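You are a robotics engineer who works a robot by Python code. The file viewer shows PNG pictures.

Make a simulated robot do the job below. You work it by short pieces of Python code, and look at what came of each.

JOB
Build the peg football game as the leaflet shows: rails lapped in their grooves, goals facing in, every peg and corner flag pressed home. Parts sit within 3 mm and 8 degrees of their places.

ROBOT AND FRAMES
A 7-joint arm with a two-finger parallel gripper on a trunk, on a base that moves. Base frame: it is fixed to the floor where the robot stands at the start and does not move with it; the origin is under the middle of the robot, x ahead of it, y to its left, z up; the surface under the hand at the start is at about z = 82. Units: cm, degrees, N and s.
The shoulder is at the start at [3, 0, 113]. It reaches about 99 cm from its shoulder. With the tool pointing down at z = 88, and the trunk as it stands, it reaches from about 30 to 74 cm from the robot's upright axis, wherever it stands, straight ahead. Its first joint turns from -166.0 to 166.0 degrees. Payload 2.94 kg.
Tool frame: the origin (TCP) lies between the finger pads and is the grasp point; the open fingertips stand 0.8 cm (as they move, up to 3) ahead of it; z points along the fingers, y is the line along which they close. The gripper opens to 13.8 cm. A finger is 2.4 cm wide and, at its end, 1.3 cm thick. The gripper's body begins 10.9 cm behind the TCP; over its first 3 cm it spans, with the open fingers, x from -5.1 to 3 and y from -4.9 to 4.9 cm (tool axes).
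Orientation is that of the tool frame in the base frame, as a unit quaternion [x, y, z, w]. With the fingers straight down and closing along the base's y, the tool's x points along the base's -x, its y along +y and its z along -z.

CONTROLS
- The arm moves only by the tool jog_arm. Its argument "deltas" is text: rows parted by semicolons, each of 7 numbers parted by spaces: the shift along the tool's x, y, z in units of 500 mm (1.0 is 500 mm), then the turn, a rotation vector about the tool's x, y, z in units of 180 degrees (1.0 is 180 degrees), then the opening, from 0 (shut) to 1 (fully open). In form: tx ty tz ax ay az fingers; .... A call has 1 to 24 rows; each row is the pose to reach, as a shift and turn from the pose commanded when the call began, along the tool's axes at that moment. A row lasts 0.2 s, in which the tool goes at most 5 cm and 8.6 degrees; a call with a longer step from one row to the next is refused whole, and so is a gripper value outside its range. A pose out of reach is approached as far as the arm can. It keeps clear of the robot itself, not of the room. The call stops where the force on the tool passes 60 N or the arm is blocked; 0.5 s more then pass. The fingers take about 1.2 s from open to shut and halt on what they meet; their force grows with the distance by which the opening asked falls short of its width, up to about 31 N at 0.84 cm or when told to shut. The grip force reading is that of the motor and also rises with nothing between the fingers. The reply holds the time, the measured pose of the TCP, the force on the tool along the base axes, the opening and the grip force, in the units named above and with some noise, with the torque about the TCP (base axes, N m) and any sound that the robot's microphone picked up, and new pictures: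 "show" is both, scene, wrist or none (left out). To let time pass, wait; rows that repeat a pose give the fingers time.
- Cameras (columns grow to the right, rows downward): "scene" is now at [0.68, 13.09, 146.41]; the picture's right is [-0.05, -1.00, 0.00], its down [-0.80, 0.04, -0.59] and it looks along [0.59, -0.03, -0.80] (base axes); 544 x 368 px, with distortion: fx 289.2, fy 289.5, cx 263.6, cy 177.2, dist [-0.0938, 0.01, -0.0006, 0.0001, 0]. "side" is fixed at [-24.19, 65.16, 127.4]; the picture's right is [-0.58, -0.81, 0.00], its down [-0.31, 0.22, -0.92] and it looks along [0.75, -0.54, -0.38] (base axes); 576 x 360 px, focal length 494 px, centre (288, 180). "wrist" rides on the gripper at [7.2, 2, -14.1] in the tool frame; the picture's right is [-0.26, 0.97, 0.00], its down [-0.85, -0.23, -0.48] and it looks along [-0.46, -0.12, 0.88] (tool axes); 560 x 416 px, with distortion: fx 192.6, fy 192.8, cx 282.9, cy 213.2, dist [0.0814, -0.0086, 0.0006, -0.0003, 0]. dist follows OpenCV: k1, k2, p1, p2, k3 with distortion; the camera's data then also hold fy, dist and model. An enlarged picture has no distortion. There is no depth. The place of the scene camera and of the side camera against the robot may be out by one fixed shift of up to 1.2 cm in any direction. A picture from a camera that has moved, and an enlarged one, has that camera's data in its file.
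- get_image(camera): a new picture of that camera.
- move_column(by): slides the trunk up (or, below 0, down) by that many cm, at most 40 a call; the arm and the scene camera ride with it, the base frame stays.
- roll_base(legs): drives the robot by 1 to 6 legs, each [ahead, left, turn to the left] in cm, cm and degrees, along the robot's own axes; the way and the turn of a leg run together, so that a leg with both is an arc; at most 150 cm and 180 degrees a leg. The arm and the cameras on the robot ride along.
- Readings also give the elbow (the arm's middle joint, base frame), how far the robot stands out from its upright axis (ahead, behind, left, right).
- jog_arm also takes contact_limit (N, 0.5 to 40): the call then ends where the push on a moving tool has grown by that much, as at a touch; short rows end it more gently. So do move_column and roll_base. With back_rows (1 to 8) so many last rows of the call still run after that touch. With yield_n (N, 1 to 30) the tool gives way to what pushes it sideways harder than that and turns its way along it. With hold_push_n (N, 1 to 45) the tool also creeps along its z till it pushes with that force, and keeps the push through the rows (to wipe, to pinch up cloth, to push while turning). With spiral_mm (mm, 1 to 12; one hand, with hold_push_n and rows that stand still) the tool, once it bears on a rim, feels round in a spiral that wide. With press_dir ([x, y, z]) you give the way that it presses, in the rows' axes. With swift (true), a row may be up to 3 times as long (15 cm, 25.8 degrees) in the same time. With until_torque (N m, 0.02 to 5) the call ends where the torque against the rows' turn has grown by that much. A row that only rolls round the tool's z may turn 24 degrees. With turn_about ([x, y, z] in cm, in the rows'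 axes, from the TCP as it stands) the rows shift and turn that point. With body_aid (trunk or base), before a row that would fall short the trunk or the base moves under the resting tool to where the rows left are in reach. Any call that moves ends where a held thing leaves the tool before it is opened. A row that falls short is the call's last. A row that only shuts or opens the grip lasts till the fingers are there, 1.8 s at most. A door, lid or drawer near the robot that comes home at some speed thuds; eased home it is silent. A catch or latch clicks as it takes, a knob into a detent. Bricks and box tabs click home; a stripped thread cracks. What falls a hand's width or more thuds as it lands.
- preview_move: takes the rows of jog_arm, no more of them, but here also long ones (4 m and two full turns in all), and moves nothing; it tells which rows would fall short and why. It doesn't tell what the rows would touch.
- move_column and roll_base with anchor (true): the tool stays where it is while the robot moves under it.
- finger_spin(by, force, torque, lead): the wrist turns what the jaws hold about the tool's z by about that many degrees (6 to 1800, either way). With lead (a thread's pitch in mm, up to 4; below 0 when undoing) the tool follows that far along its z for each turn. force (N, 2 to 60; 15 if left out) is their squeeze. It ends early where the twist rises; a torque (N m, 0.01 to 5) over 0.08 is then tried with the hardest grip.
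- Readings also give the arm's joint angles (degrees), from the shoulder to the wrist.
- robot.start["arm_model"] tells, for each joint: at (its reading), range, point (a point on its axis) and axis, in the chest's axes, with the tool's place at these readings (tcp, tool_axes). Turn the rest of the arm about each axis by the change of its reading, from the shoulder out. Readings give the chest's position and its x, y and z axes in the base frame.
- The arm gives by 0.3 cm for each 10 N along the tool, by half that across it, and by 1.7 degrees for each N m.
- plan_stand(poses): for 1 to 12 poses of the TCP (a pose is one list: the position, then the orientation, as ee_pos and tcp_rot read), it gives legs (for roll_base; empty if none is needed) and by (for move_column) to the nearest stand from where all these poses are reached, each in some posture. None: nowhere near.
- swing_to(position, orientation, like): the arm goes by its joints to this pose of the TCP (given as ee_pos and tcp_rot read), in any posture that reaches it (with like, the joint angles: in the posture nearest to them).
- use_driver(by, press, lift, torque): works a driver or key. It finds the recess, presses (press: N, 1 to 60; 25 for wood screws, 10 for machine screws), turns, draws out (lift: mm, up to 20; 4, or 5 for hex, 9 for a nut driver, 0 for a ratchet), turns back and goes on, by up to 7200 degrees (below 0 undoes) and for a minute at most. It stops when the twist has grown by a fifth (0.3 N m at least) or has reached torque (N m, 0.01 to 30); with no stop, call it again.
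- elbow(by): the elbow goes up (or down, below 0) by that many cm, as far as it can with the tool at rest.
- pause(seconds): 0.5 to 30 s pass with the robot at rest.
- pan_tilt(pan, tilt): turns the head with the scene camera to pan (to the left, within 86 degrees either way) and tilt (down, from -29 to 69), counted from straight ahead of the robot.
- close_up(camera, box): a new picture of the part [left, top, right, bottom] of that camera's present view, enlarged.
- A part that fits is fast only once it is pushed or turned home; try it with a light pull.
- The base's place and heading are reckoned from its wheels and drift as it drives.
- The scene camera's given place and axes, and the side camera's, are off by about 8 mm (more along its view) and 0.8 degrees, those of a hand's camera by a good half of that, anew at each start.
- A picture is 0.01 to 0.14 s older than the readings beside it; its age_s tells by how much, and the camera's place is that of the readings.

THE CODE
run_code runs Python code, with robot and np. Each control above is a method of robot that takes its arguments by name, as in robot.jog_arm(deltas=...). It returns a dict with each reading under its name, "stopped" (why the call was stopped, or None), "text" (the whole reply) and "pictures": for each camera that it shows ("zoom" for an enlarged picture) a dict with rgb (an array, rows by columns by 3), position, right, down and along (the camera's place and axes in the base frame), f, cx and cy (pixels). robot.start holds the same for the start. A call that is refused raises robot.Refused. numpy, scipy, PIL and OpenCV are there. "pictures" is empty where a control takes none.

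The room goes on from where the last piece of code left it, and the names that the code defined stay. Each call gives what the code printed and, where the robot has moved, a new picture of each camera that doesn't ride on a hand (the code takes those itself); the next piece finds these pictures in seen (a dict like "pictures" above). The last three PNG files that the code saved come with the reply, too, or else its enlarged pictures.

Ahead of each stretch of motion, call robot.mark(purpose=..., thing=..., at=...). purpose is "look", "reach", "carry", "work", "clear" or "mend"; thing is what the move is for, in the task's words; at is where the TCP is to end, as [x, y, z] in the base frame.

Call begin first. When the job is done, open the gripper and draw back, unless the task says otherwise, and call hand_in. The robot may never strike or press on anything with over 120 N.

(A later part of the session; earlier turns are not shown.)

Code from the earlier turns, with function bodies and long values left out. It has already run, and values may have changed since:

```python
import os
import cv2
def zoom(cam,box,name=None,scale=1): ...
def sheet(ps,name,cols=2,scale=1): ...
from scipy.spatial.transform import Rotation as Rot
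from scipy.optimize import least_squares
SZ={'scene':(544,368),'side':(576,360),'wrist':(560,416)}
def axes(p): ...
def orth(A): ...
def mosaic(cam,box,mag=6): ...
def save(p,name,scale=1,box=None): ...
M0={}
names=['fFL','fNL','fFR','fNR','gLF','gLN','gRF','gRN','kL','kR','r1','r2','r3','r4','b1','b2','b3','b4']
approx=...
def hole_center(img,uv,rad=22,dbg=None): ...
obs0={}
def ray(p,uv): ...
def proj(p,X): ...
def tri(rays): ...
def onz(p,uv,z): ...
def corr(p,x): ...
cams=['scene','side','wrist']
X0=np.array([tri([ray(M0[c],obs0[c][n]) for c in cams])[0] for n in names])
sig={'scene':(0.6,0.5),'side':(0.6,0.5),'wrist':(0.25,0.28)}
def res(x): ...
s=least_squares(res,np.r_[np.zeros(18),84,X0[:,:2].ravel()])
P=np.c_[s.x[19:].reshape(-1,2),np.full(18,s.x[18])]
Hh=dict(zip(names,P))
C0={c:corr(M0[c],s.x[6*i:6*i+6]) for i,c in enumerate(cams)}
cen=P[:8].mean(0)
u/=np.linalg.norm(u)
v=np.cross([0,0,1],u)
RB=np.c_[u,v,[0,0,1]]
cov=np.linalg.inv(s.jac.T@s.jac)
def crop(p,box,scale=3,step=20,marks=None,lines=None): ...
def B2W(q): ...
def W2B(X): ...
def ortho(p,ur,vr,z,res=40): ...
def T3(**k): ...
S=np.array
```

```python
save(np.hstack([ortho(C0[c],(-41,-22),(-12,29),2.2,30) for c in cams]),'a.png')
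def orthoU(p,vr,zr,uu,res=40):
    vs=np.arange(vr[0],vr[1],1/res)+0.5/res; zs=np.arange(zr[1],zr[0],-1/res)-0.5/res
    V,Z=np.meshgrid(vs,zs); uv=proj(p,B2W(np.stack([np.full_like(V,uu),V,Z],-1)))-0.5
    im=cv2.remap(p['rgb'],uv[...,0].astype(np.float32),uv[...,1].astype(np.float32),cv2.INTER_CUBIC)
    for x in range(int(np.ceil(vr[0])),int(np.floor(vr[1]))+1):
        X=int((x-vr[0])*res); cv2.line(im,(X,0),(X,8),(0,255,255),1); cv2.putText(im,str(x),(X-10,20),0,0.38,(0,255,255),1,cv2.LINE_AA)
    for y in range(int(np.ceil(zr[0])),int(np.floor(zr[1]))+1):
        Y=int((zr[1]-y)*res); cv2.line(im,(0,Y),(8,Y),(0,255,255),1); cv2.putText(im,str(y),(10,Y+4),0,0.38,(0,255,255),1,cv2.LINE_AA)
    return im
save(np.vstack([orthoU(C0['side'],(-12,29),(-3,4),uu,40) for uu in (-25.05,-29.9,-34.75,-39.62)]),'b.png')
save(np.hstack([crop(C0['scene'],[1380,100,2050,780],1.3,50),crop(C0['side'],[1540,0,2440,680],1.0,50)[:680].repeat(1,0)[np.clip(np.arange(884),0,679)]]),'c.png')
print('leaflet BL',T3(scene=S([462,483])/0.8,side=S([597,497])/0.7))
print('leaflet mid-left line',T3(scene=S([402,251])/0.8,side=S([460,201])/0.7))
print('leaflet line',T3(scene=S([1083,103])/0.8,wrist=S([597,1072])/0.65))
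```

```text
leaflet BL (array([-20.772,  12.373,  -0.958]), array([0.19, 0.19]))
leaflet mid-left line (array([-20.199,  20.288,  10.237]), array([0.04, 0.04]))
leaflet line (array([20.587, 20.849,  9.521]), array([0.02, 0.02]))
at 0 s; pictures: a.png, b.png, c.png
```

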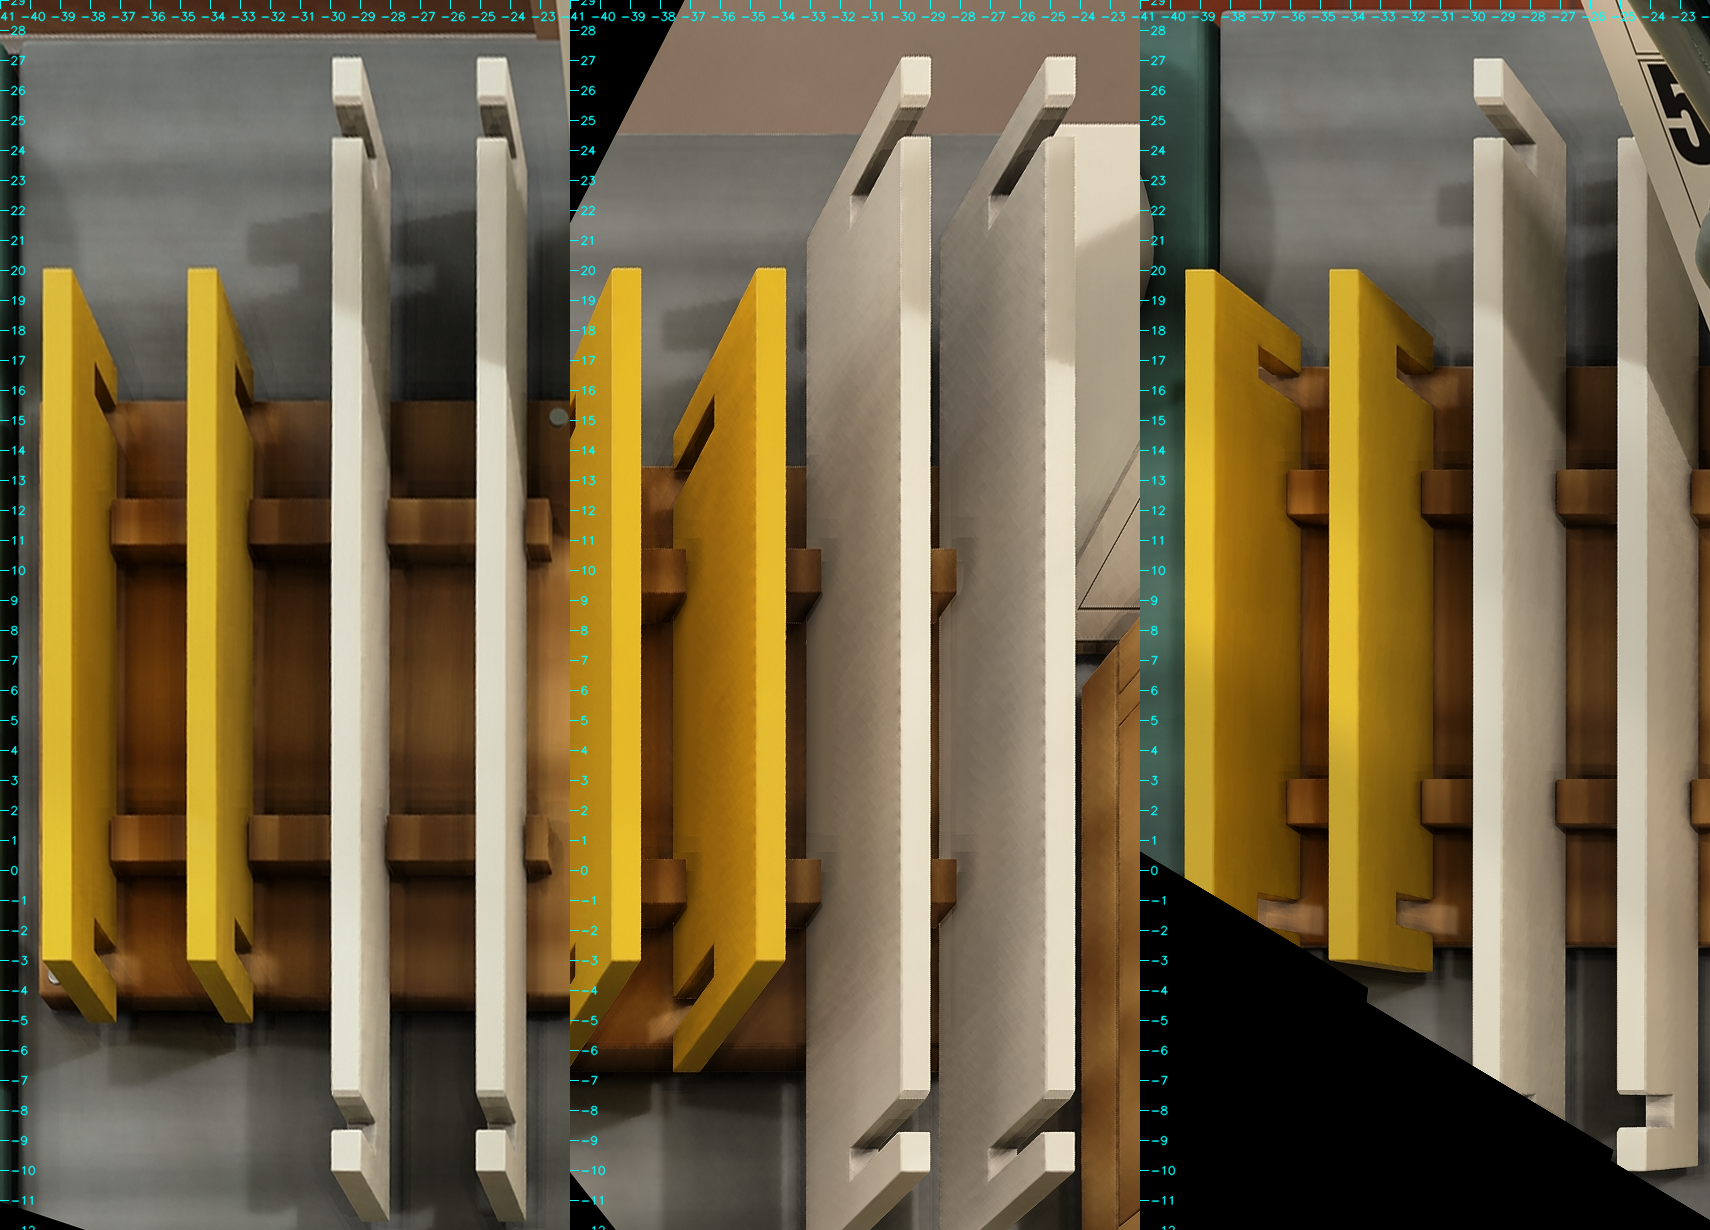

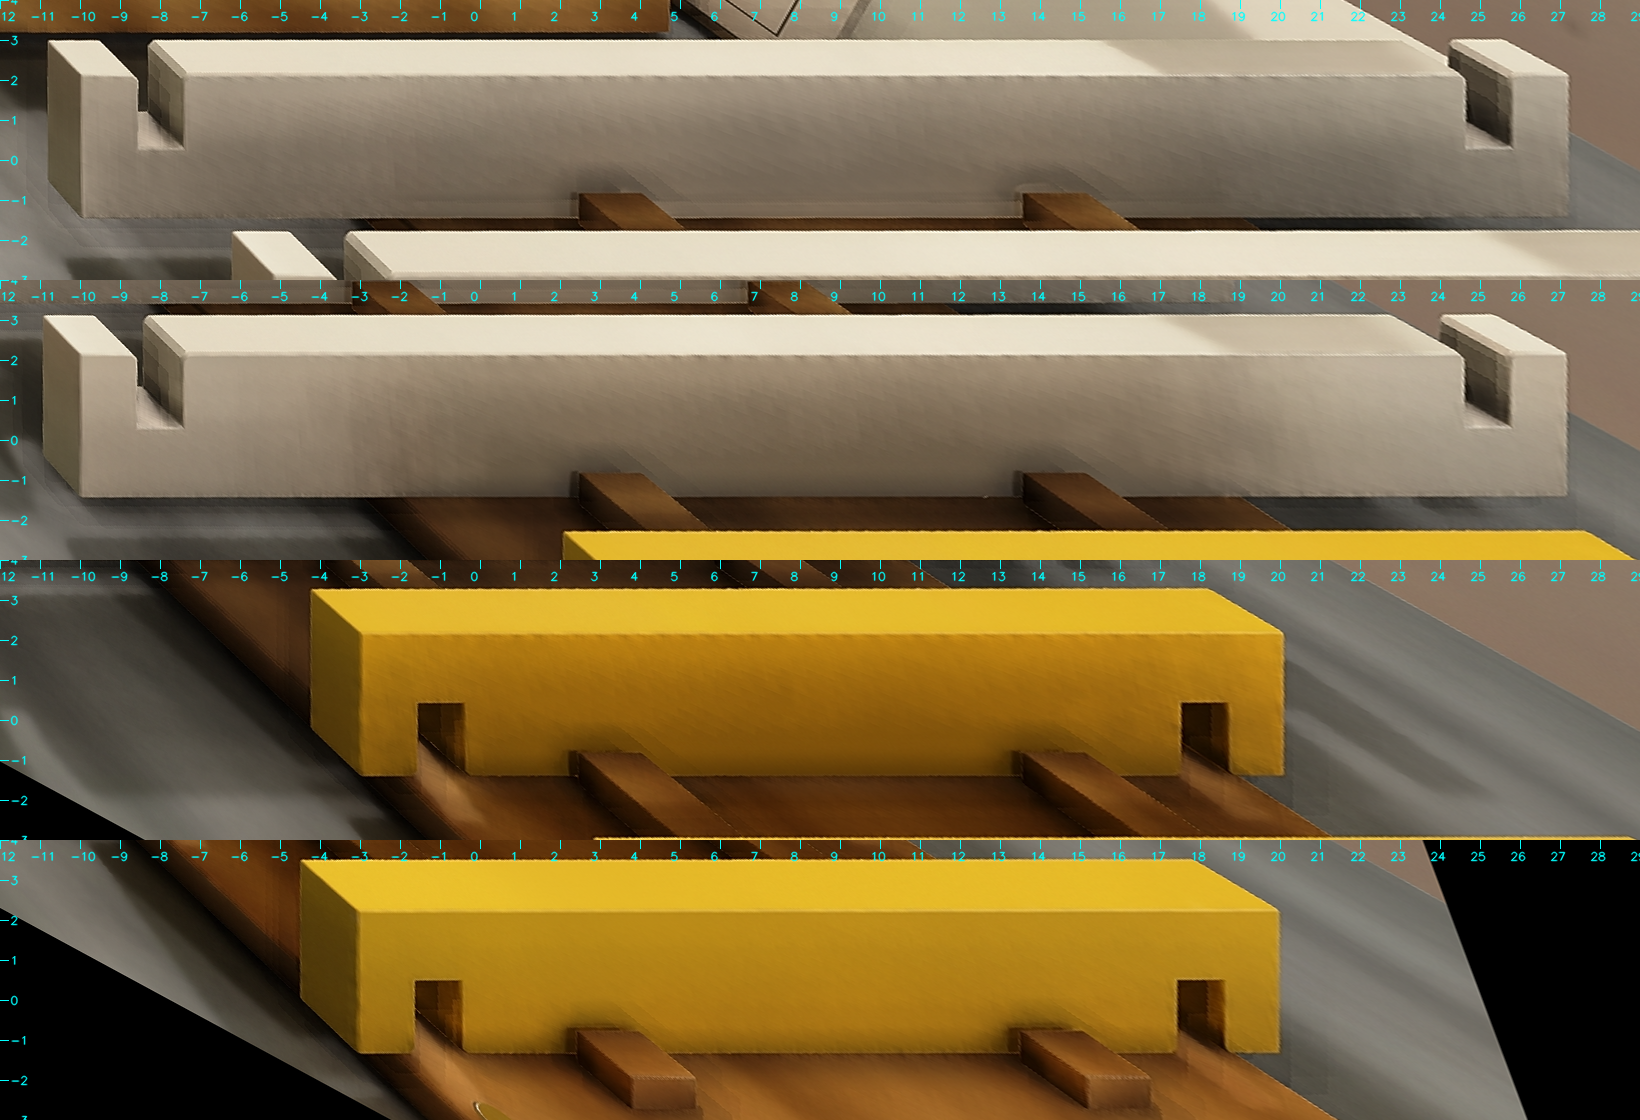

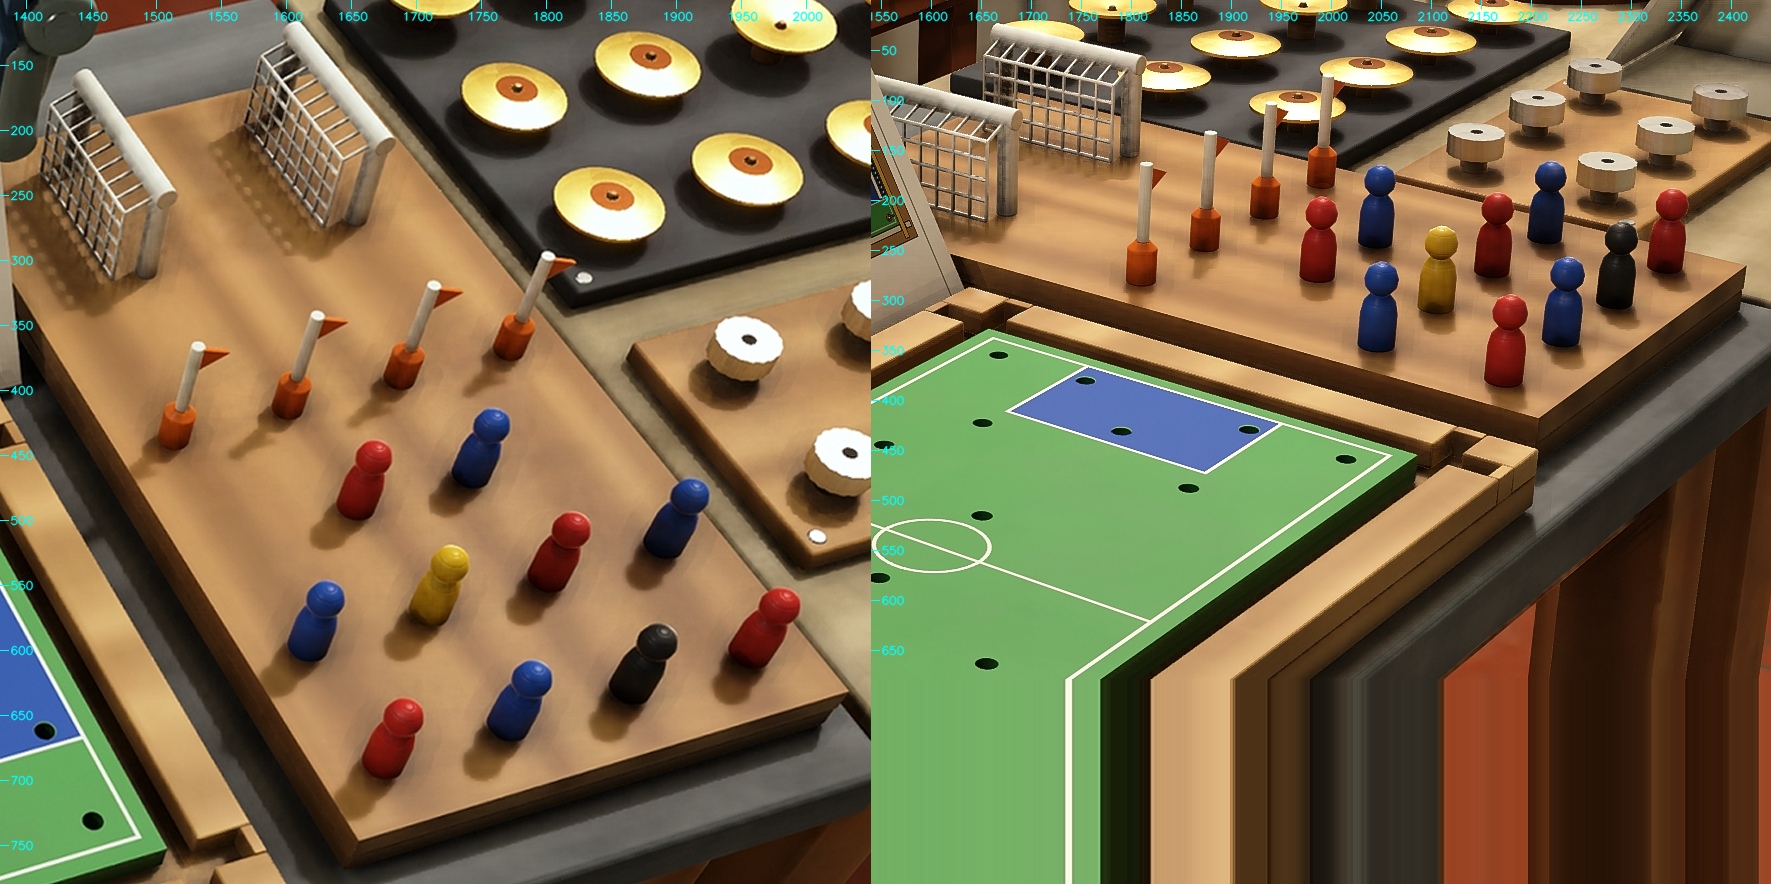

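```python
sc=lambda x,y:S([1380+x/1.3,100+y/1.3]); sd=lambda x,y:S([1540+x-871,y])
pe={'redA':((373,457),(1322,212)),'blueA':((491,425),(1380,181)),'blueB':((326,598),(1381,278)),'yellow':((450,563),(1441,242)),'redB':((571,530),(1497,208)),'blueC':((690,496),(1550,177)),'redC':((403,717),(1509,311)),'blueD':((531,679),(1567,273)),'black':((657,642),(1621,237)),'redD':((780,606),(1671,204)),
'f1':((198,346),(1146,165)),'f2':((318,315),(1210,133)),'f3':((433,286),(1270,104)),'f4':((548,256),(1327,76)),'g1n':((167,199),(1016,120)),'g2n':((386,146),(1141,64)),'g2f':((293,30),(998,33)),'trayNL':((358,841),(1538,417)),'trayNR':((848,693),(1746,267))}
for k,(a,b) in pe.items(): print(k,*T3(scene=sc(*a),side=sd(*b)))
def orthoV(p,ur,zr,vv,res=40):
    us=np.arange(ur[0],ur[1],1/res)+0.5/res; zs=np.arange(zr[1],zr[0],-1/res)-0.5/res
    U,Z=np.meshgrid(us,zs); uv=proj(p,B2W(np.stack([U,np.full_like(U,vv),Z],-1)))-0.5
    im=cv2.remap(p['rgb'],uv[...,0].astype(np.float32),uv[...,1].astype(np.float32),cv2.INTER_CUBIC)
    for x in range(int(np.ceil(ur[0])),int(np.floor(ur[1]))+1):
        X=int((x-ur[0])*res); cv2.line(im,(X,0),(X,8),(0,255,255),1); cv2.putText(im,str(x),(X-10,20),0,0.38,(0,255,255),1,cv2.LINE_AA)
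    for y in range(int(np.ceil(zr[0])),int(np.floor(zr[1]))+1):
        Y=int((zr[1]-y)*res); cv2.line(im,(0,Y),(8,Y),(0,255,255),1); cv2.putText(im,str(y),(10,Y+4),0,0.38,(0,255,255),1,cv2.LINE_AA)
    return im
sheet([crop(C0['side'],[1770,140,1910,300],5,20),crop(C0['side'],[2110,280,2250,400],5,20),crop(C0['side'],[1630,10,1830,180],4,20),crop(C0['scene'],[1550,100,1720,290],4,20)],'a.png',2)
sheet([crop(C0['wrist'],[520,1400,920,1770],2.2,50),crop(C0['side'],[1420,820,1660,1030],3.6,20)],'b.png',2)
```

```text
redA [29.413  2.397  2.367] [0.02 0.02]
blueA [34.329  2.462  2.275] [0.02 0.02]
blueB [24.675 -2.762  2.305] [0. 0.]
yellow [29.507 -2.763  2.301] [0. 0.]
redB [34.292 -2.791  2.312] [0.02 0.02]
blueC [39.217 -2.739  2.236] [0.01 0.01]
redC [24.602 -8.017  2.335] [0.02 0.02]
blueD [29.426 -8.027  2.34 ] [0. 0.]
black [34.286 -8.023  2.335] [0.01 0.01]
redD [39.194 -7.982  2.267] [0.03 0.03]
f1 [24.669  7.707  4.468] [0.02 0.02]
f2 [29.549  7.735  4.472] [0. 0.]
f3 [34.314  7.721  4.471] [0. 0.]
f4 [39.234  7.776  4.443] [0. 0.]
g1n [27.591 15.831  3.82 ] [0. 0.]
g2n [37.1   15.745  3.917] [0.01 0.01]
g2f [37.184 23.448  3.852] [0.03 0.03]
trayNL [ 22.287 -10.539  -0.359] [0.01 0.01]
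trayNR [ 41.473 -10.523  -0.507] [0.02 0.02]
at 0 s; pictures: a.png, b.png
```

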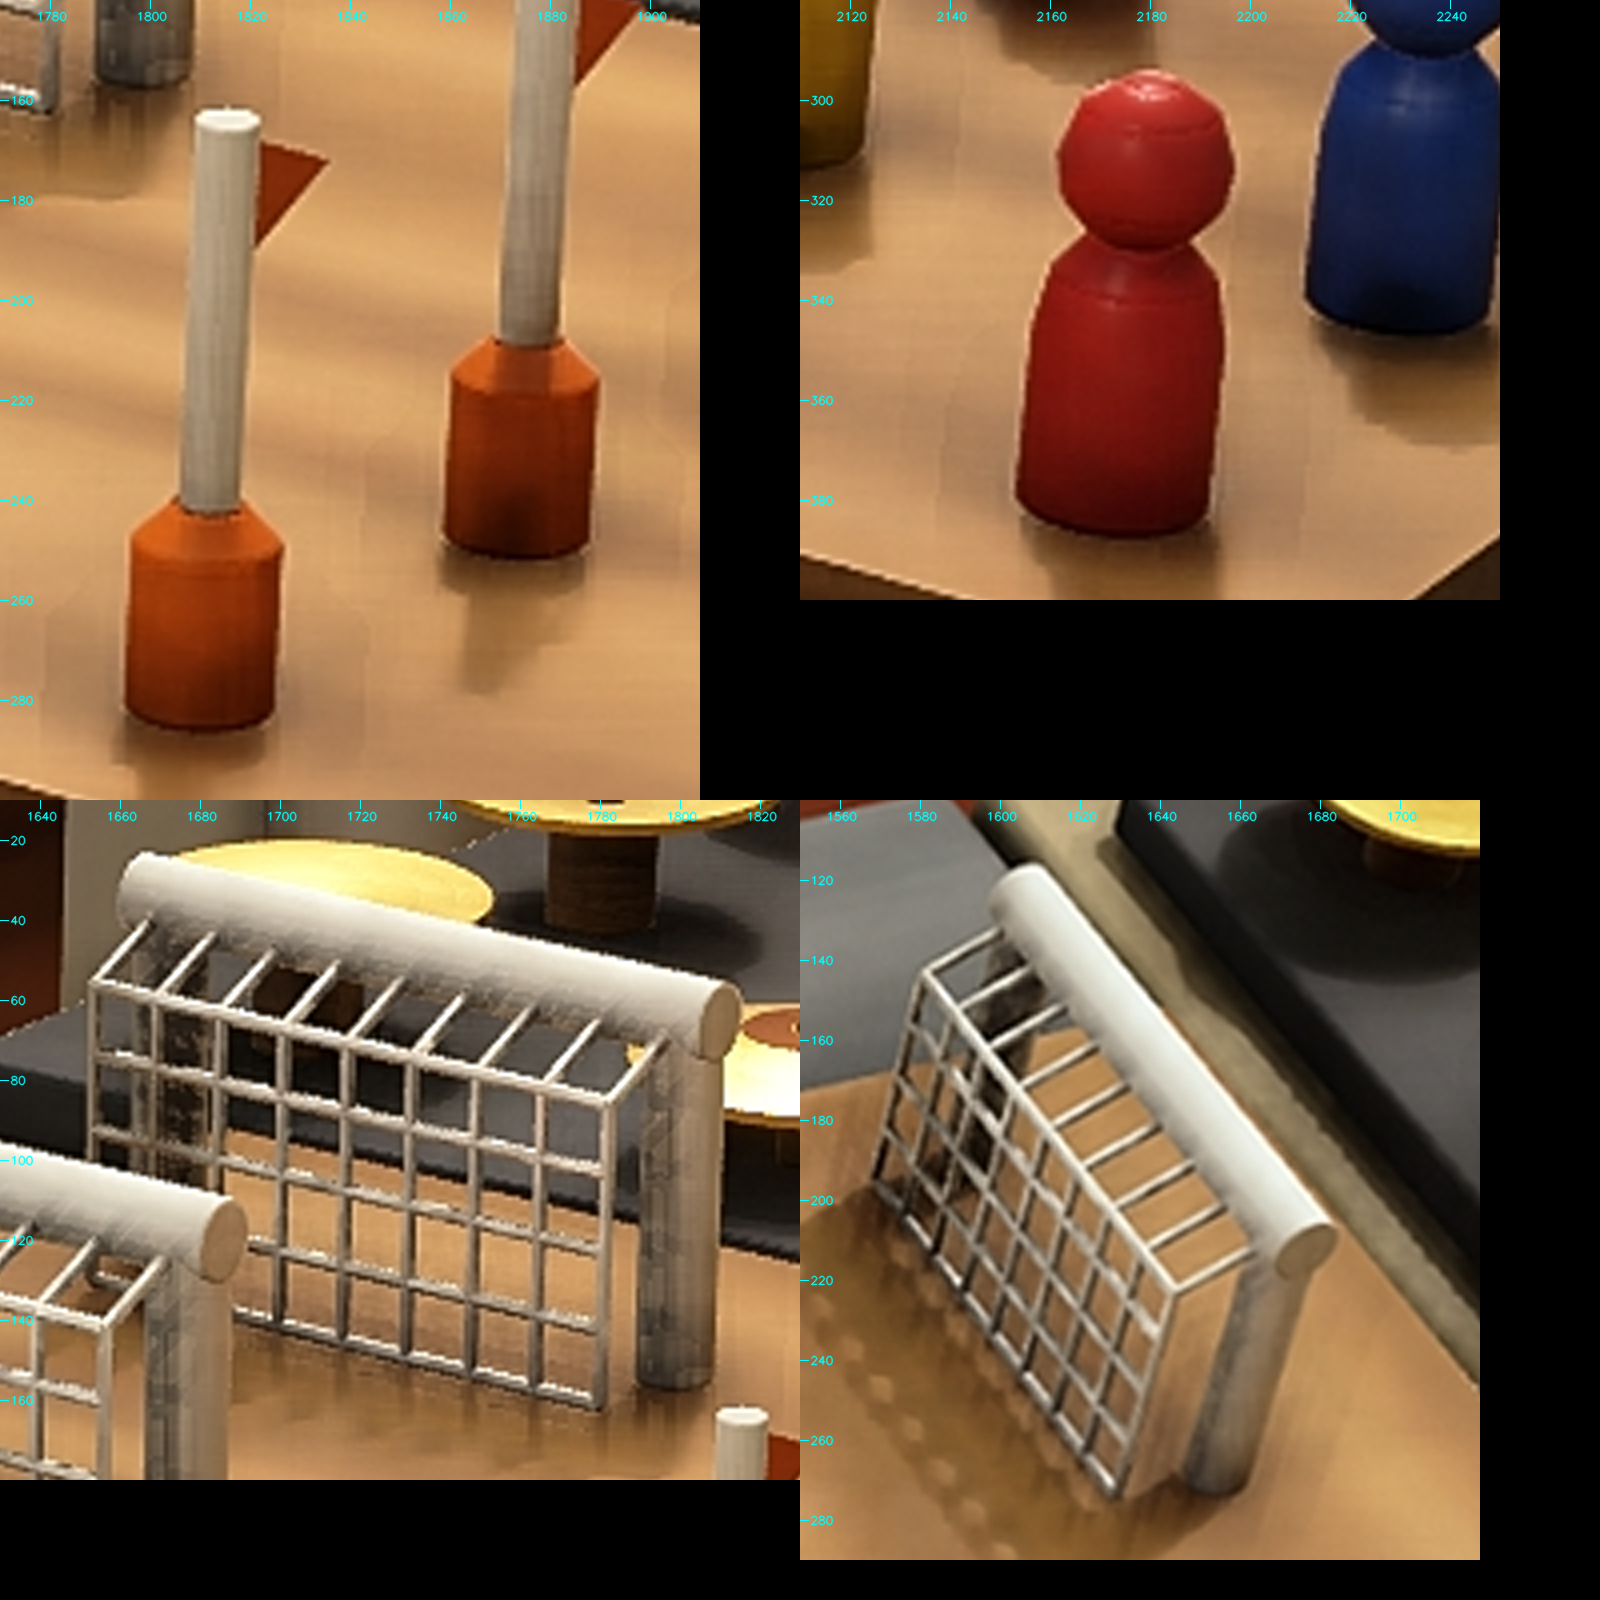

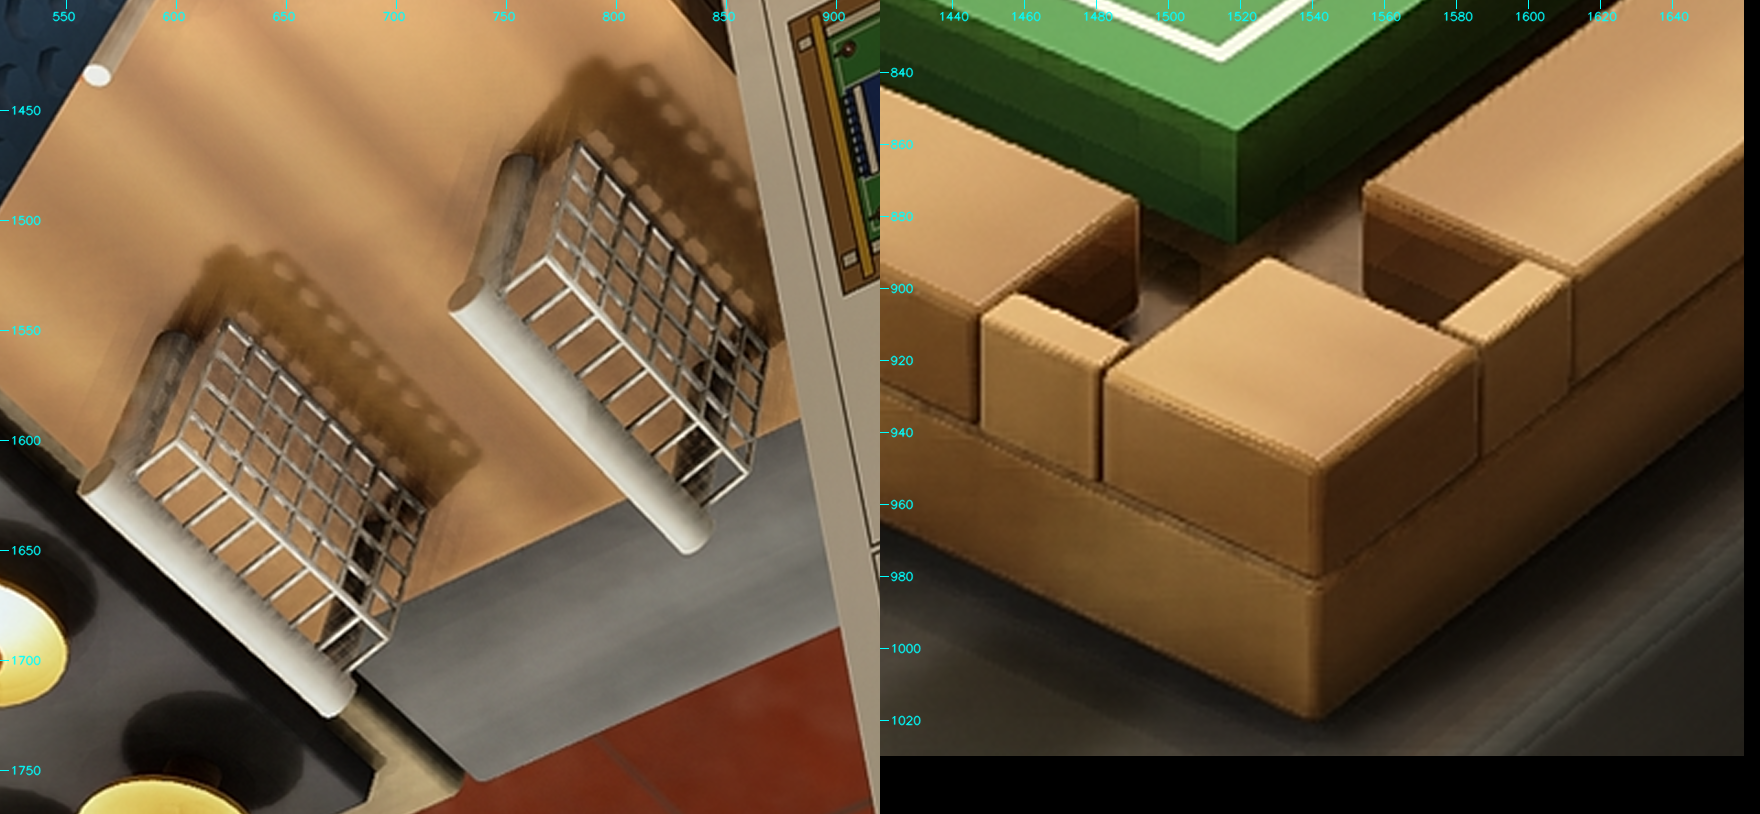

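```python
HB=dict(fFL=(-14.1,7.2),fNL=(-14.1,-7.2),fFR=(14.1,7.2),fNR=(14.1,-7.2),gLF=(-14.1,3.4),gLN=(-14.1,-3.4),gRF=(14.1,3.4),gRN=(14.1,-3.4),kL=(-11.2,0),kR=(11.2,0),r1=(-8.8,4.2),r2=(-8.8,-4.2),r3=(-2.8,0),r4=(5.2,5.8),b1=(8.8,-4.2),b2=(8.8,4.2),b3=(2.8,0),b4=(-5.2,-5.8))
HB={k:np.array([*v,0.]) for k,v in HB.items()}
def setboard(b):
    global cen,RB,BOARD
    BOARD=np.array(b,float); cen=BOARD[:3].copy(); a=np.radians(b[3]-90)
    RB=Rot.from_rotvec([0,0,a]).as_matrix()
def res(x):
    setboard(x[18:22]); P=B2W(np.array([HB[n] for n in names])); r=[]
    for i,c in enumerate(cams):
        q=corr(M0[c],x[6*i:6*i+6])
        r.append(((proj(q,P)-np.array([obs0[c][n] for n in names]))/0.2).ravel())
        r.append(x[6*i:6*i+3]/sig[c][0]); r.append(x[6*i+3:6*i+6]/sig[c][1])
    return np.concatenate(r)
s=least_squares(res,np.r_[np.zeros(18),42.9,12.5,84.4,16]); res(s.x)
print(s.cost,s.x[:18].reshape(3,6),s.x[18:])
C0={c:corr(M0[c],s.x[6*i:6*i+6]) for i,c in enumerate(cams)}
for c in cams: print(c,np.std(proj(C0[c],B2W(np.array([HB[n] for n in names])))-np.array([obs0[c][n] for n in names]),0))
def Rpsi(psi):
    a=np.radians(psi); x=np.array([np.cos(a),np.sin(a),0]); z=np.array([0,0,-1.]); return np.c_[x,np.cross(z,x),z]
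def pose7(q,psi): return list(np.round(B2W(q),2))+list(np.round(Rot.from_matrix(Rpsi(psi)).as_quat(),4))
PS=[pose7((-24.5,8.5,3.5),196),pose7((-38.9,8.5,3.5),196),pose7((-38.9,8.5,10),196),pose7((0,-9.5,3.5),286),pose7((0,9.5,3.5),286),pose7((36.9,19.5,5),106),pose7((36.9,19.5,10),106),pose7((27.4,19.5,5),106),pose7((14.1,0,5),286),pose7((38.9,-8,4),286),pose7((-14.1,-7.2,6),106)]
for p_ in PS: print(p_[:3],round(float(np.hypot(p_[0]-3,p_[1])),1))
print(robot.plan_stand(poses=[[float(a) for a in p_] for p_ in PS])['text'])
```

```text
19.50908073126498 [[ 0.558 -0.031 -0.013  0.567 -0.332  0.406]
 [ 0.493  0.474  0.317 -0.086  0.35  -0.408]
 [-0.182 -0.077 -0.053  0.474  0.302  0.2  ]] [42.79  12.647 84.669 15.973]
scene [0.083 0.119]
side [0.079 0.161]
wrist [0.029 0.087]
[np.float64(44.22), np.float64(38.54), np.float64(88.17)] 56.4
[np.float64(40.26), np.float64(52.38), np.float64(88.17)] 64.3
[np.float64(40.26), np.float64(52.38), np.float64(94.67)] 64.3
[np.float64(33.66), np.float64(10.03), np.float64(88.17)] 32.3
[np.float64(51.92), np.float64(15.26), np.float64(88.17)] 51.2
[np.float64(71.69), np.float64(-17.46), np.float64(89.67)] 70.9
[np.float64(71.69), np.float64(-17.46), np.float64(94.67)] 70.9
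[np.float64(69.08), np.float64(-8.33), np.float64(89.67)] 66.6
[np.float64(46.67), np.float64(-0.91), np.float64(89.67)] 43.7
[np.float64(45.8), np.float64(-26.95), np.float64(88.67)] 50.6
[np.float64(31.99), np.float64(24.22), np.float64(90.67)] 37.8
legs: [[15.0, 0.0, 0.0]]
by: -20.0
at 0 s; pictures: scene, side
```

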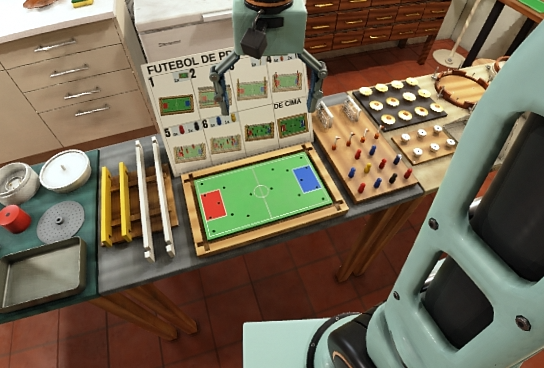

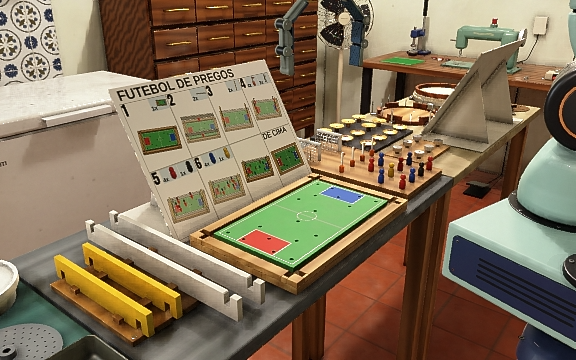

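```python
st=robot.start
cmd=[np.array(st['ee_pos'],float),Rot.from_quat(st['tcp_rot']).as_matrix()]
GRIP=1.0
def rowstr(poses,base=None):
    p0,R0=base if base is not None else cmd; out=[]
    for p,R,g in poses:
        t=R0.T@(np.asarray(p)-p0)/50; a=Rot.from_matrix(R0.T@R).as_rotvec()/np.pi
        out.append(' '.join('%.6f'%x for x in (*t,*a))+' %.4f'%min(1,max(0,g)))
    return '; '.join(out)
for q,psi in [((-24.5,8.5,3.5),196),((-38.9,8.5,10),196),((0,-9.5,3.5),286),((0,9.5,3.5),286),((36.9,19.5,5),106),((36.9,19.5,10),106),((27.4,19.5,5),106),((14.1,0,5),286),((38.9,-8,4),286),((-14.1,-7.2,6),106),((-5.2,-5.8,4),286)]:
    print(q,psi,robot.preview_move(deltas=rowstr([(B2W(q),Rpsi(psi),1)]))['text'])
```

```text
(-24.5, 8.5, 3.5) 196 every row is in reach
(-38.9, 8.5, 10) 196 every row is in reach
(0, -9.5, 3.5) 286 every row is in reach
(0, 9.5, 3.5) 286 every row is in reach
(36.9, 19.5, 5) 106 every row is in reach
(36.9, 19.5, 10) 106 every row is in reach
(27.4, 19.5, 5) 106 every row is in reach
(14.1, 0, 5) 286 every row is in reach
(38.9, -8, 4) 286 every row is in reach
(-14.1, -7.2, 6) 106 every row is in reach
(-5.2, -5.8, 4) 286 every row is in reach
at 0 s; pictures: scene, side
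```

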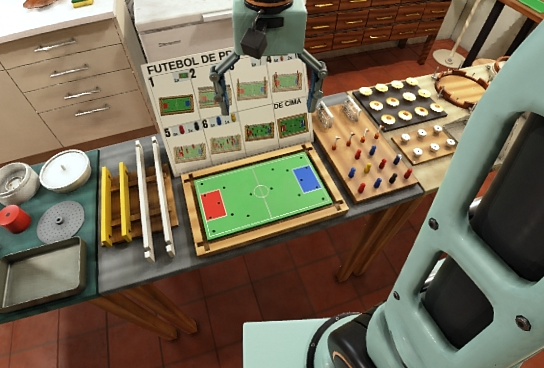

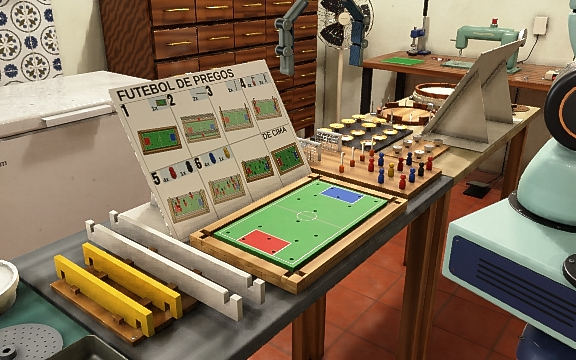

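```python
from scipy.spatial.transform import Slerp
LOG=[]; last=robot.start
GMAX=13.8
def meas(r=None):
    r=r or last
    return np.array(r['ee_pos'],float),Rot.from_quat(r['tcp_rot']).as_matrix()
def psi_of(R): return np.degrees(np.arctan2(R[1,0],R[0,0]))%360
def tilt_of(R): return np.degrees(np.arcsin((R[:,2]@RB)[:2]))
def report(r):
    p,R=meas(r)
    print('t',r['t'],'stop',r['stopped'],'| B',np.round(W2B(p),2),'psi %.2f'%psi_of(R),'tilt',np.round(tilt_of(R),2),'| cmdB',np.round(W2B(cmd[0]),2),'psi %.2f'%psi_of(cmd[1]),'| F',np.round(np.array(r['wrist_force'])@RB,1),'M',np.round(np.array(r['moment'])@RB,2),'gap',r['finger_gap'],'gf',r['gripper_force'])
    known={'stopped','text','t','ee_pos','tcp_rot','wrist_force','moment','finger_gap','gripper_force','joint angles','elbow','trunk travel left (down, up)','robot x, y, heading','stands out','chest position','chest axes','head pan, tilt','pictures'}
    ex={k:v for k,v in r.items() if k not in known}
    if ex: print('   ',ex)
def run(poses,**kw):
    global last,GRIP
    r=robot.jog_arm(deltas=rowstr(poses),**kw); last=r
    if r['stopped'] is None and not any(k in kw for k in('hold_push_n','yield_n')):
        cmd[0],cmd[1]=np.array(poses[-1][0],float),poses[-1][1].copy()
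    else:
        cmd[0],cmd[1]=meas(r)
    GRIP=poses[-1][2]; LOG.append((r['t'],cmd[0].copy(),cmd[1].copy(),{k:v for k,v in r.items() if k!='pictures'})); report(r); return r
def plan(wps,vmax=4.4,wmax=8.2,blend=4.0,ramp=2.0,gspan=(0,1),rspan=(0,1),R1=None,g1=None,turn=None,nmin=2):
    """wps: world points after the present one; turn: degrees about the vertical (else shortest way to R1)"""
    pts=[cmd[0]]+[np.asarray(w,float) for w in wps]
    dense=[pts[0]]
    for i in range(1,len(pts)-1):
        a,b,c=pts[i-1],pts[i],pts[i+1]; la,lc=np.linalg.norm(b-a),np.linalg.norm(c-b)
        bl=blend[i-1] if np.ndim(blend) else blend
        ra=min(bl,la*(1 if i==1 else .5)); rc=min(bl,lc*(1 if i==len(pts)-2 else .5))
        A=b+(a-b)/la*ra; C=b+(c-b)/lc*rc
        dense+=[(1-t)**2*A+2*t*(1-t)*b+t*t*C for t in np.linspace(0,1,20)]
    dense.append(pts[-1]); dense=np.array(dense)
    sl=np.r_[0,np.cumsum(np.linalg.norm(np.diff(dense,axis=0),axis=1)+1e-9)]; L=sl[-1]
    f=np.linspace(0,1,600); Pn=np.stack([np.interp(f*L,sl,dense[:,k]) for k in range(3)],1)
    R0=cmd[1]; R1=R0 if R1 is None else R1
    Rt=Rot.from_rotvec([0,0,np.radians(turn or 0)]).as_matrix()
    rv=Rot.from_matrix(R1@(Rt@R0).T).as_rotvec()
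    def ease(x,a,b):
        t=np.clip((x-a)/(b-a),0,1); return 0.6*t+0.4*t*t*(3-2*t)
    w=ease(f,*rspan); ang=abs(turn or 0)+np.degrees(np.linalg.norm(rv))
    eff=np.r_[0,np.cumsum(np.maximum(np.diff(f)*L/vmax,np.diff(w)*ang/wmax)+1e-9)]; E=eff[-1]
    N=max(nmin,int(np.ceil(E+ramp))); rp=min(max(N-E,1e-3),N/2)
    tt=np.linspace(0,N,N*50+1); vel=np.minimum(1,np.minimum(tt,N-tt)/rp); ss=np.cumsum(vel); ss=(ss-ss[0])/(ss[-1]-ss[0])
    fs=np.interp(ss[50::50]*E,eff,f); out=[]; g1=GRIP if g1 is None else g1
    for x in fs:
        k=float(ease(x,*rspan)); R=Rot.from_rotvec(rv*k).as_matrix()@Rot.from_rotvec([0,0,np.radians(turn or 0)*k]).as_matrix()@R0
        out.append((np.array([np.interp(x,f,Pn[:,j]) for j in range(3)]),R,GRIP+(g1-GRIP)*np.clip((x-gspan[0])/(gspan[1]-gspan[0]),0,1)))
    return out
def showplan(ps):
    for p,R,g in ps: print(np.round(W2B(p),1),round(psi_of(R),1),round(g*GMAX,1))
def mark(purpose,thing,X): robot.mark(purpose=purpose,thing=thing,at=[round(float(a),1) for a in X])
tgt=B2W((-24.47,8.47,7.5))
ps=plan([B2W((-24.47,8.47,13)),tgt],R1=Rpsi(196),g1=3.0/GMAX,gspan=(0,0.7),rspan=(0,0.8),blend=8)
print(len(ps)); 
mark('reach','first white rail',B2W((-24.47,8.47,3.4)))
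r=run(ps); print(r['text'])
```

```text
11
t 2.6 stop None | B [-24.45   8.34   7.19] psi 195.87 tilt [-0.13 -0.1 ] | cmdB [-24.47   8.47   7.5 ] psi 196.00 | F [0.1 0.1 0. ] M [-0.02 -0.01  0.04] gap 2.95 gf 0.1
    {"joints allow a turn about the tool's z of": [180.0, -230.0]}
t: 2.6
ee_pos: [44.08, 38.45, 91.86]
tcp_rot: [-0.138, 0.99, 0.001, -0.001]
wrist_force: [0.1, -0.1, 0.0]
moment: [-0.02, 0.02, 0.04]
finger_gap: 2.95
gripper_force: 0.1
joint angles: [-41.2, 41.5, 2.8, 85.9, -2.2, 52.8, 28.8]
elbow: [22.67, 17.55, 137.41]
joints allow a turn about the tool's z of: [180.0, -230.0]
trunk travel left (down, up): [-35.0, 10.4]
robot x, y, heading: [0.06, 0.18, -0.1]
stands out: [49.4, 28.3, 43.9, 28.3]
chest position: [-0.04, 0.06, 113.01]
chest axes: [[1.0, 0.0, 0.0], [0.0, 1.0, -0.0001], [0.0, 0.0001, 1.0]]
head pan, tilt: [-2.7, 53.6]
at 3 s; pictures: scene, side
```

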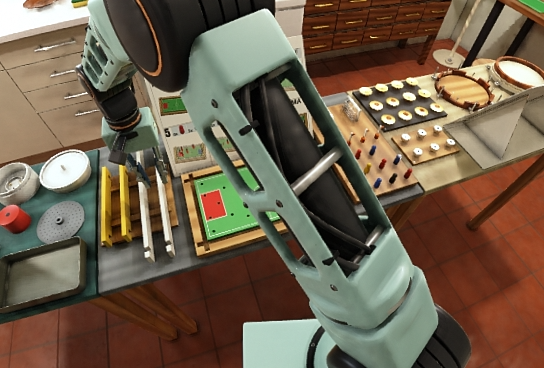

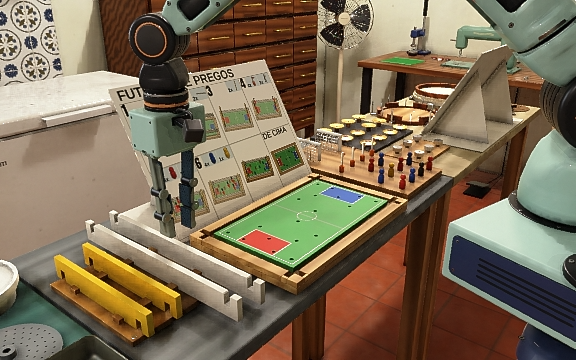

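```python
FULL={k:{a:b for a,b in v.items() if a!='rgb'} for k,v in robot.start['pictures'].items()}
def projfull(cam,q,X):
    """pixel in the un-enlarged picture of camera cam standing at pose q"""
    c=(np.asarray(X,float)-q['position'])@orth(axes(q)).T; x,y=c[0]/c[2],c[1]/c[2]; F=FULL[cam]
    k=F.get('dist',np.zeros(5)); r2=x*x+y*y; d=1+k[0]*r2+k[1]*r2*r2
    xd=x*d+2*k[2]*x*y+k[3]*(r2+2*x*x); yd=y*d+k[2]*(r2+2*y*y)+2*k[3]*x*y
    return np.array([F['cx']+F['f']*xd,F['cy']+F.get('fy',F['f'])*yd]) if c[2]>0 and r2<4 else np.array([-1e4,-1e4])
def clean():
    for f in os.listdir('.'):
        if f.endswith('_zoom.png'):
            try: os.remove(f)
            except Exception: pass
def setpose(p,q):
    o=dict(p)
    for k in('position','right','down','along'): o[k]=q[k]
    return o
def look(cam,q,X,mag=6):
    W,H=SZ[cam]; c=projfull(cam,q,X); w,h=W/mag,H/mag
    l=np.clip(c[0]-w/2,0,W-w); t=np.clip(c[1]-h/2,0,H-h)
    p=robot.close_up(camera=cam,box=[int(round(l)),int(round(t)),int(round(l+w)),int(round(t+h))])['pictures']['zoom']; clean()
    return setpose(p,q)
w=robot.get_image(camera='wrist')['pictures']['wrist']; print({a:b for a,b in w.items() if a!='rgb'})
save(w,'a.png',2.5)
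p,R=meas()
z1=look('side',C0['side'],p+[0,0,-1]); z2=look('scene',C0['scene'],p+[0,0,-1])
tm=lambda z,pts:[proj(z,p+R@np.array(a,float)) for a in pts]
pts=[(0,0,0),(1.2,1.475,3),(-1.2,1.475,3),(1.2,-1.475,3),(-1.2,-1.475,3)]
sheet([crop(z,[100,0,460,360],2.4,20,marks=tm(z,pts)) for z in (z1,z2)],'b.png',2)
```

```text
{'position': array([ 36.54,  38.32, 106.  ]), 'right': array([-0.01 ,  1.   ,  0.001]), 'down': array([0.88 , 0.009, 0.474]), 'along': array([ 0.474,  0.005, -0.88 ]), 'f': 192.6, 'cx': 282.9, 'cy': 213.2, 'fy': 192.8, 'dist': array([ 0.081, -0.009,  0.001, -0.   ,  0.   ]), 'model': 'radial', 'age_s': 0.054}
at 3 s; pictures: a.png, b.png
```

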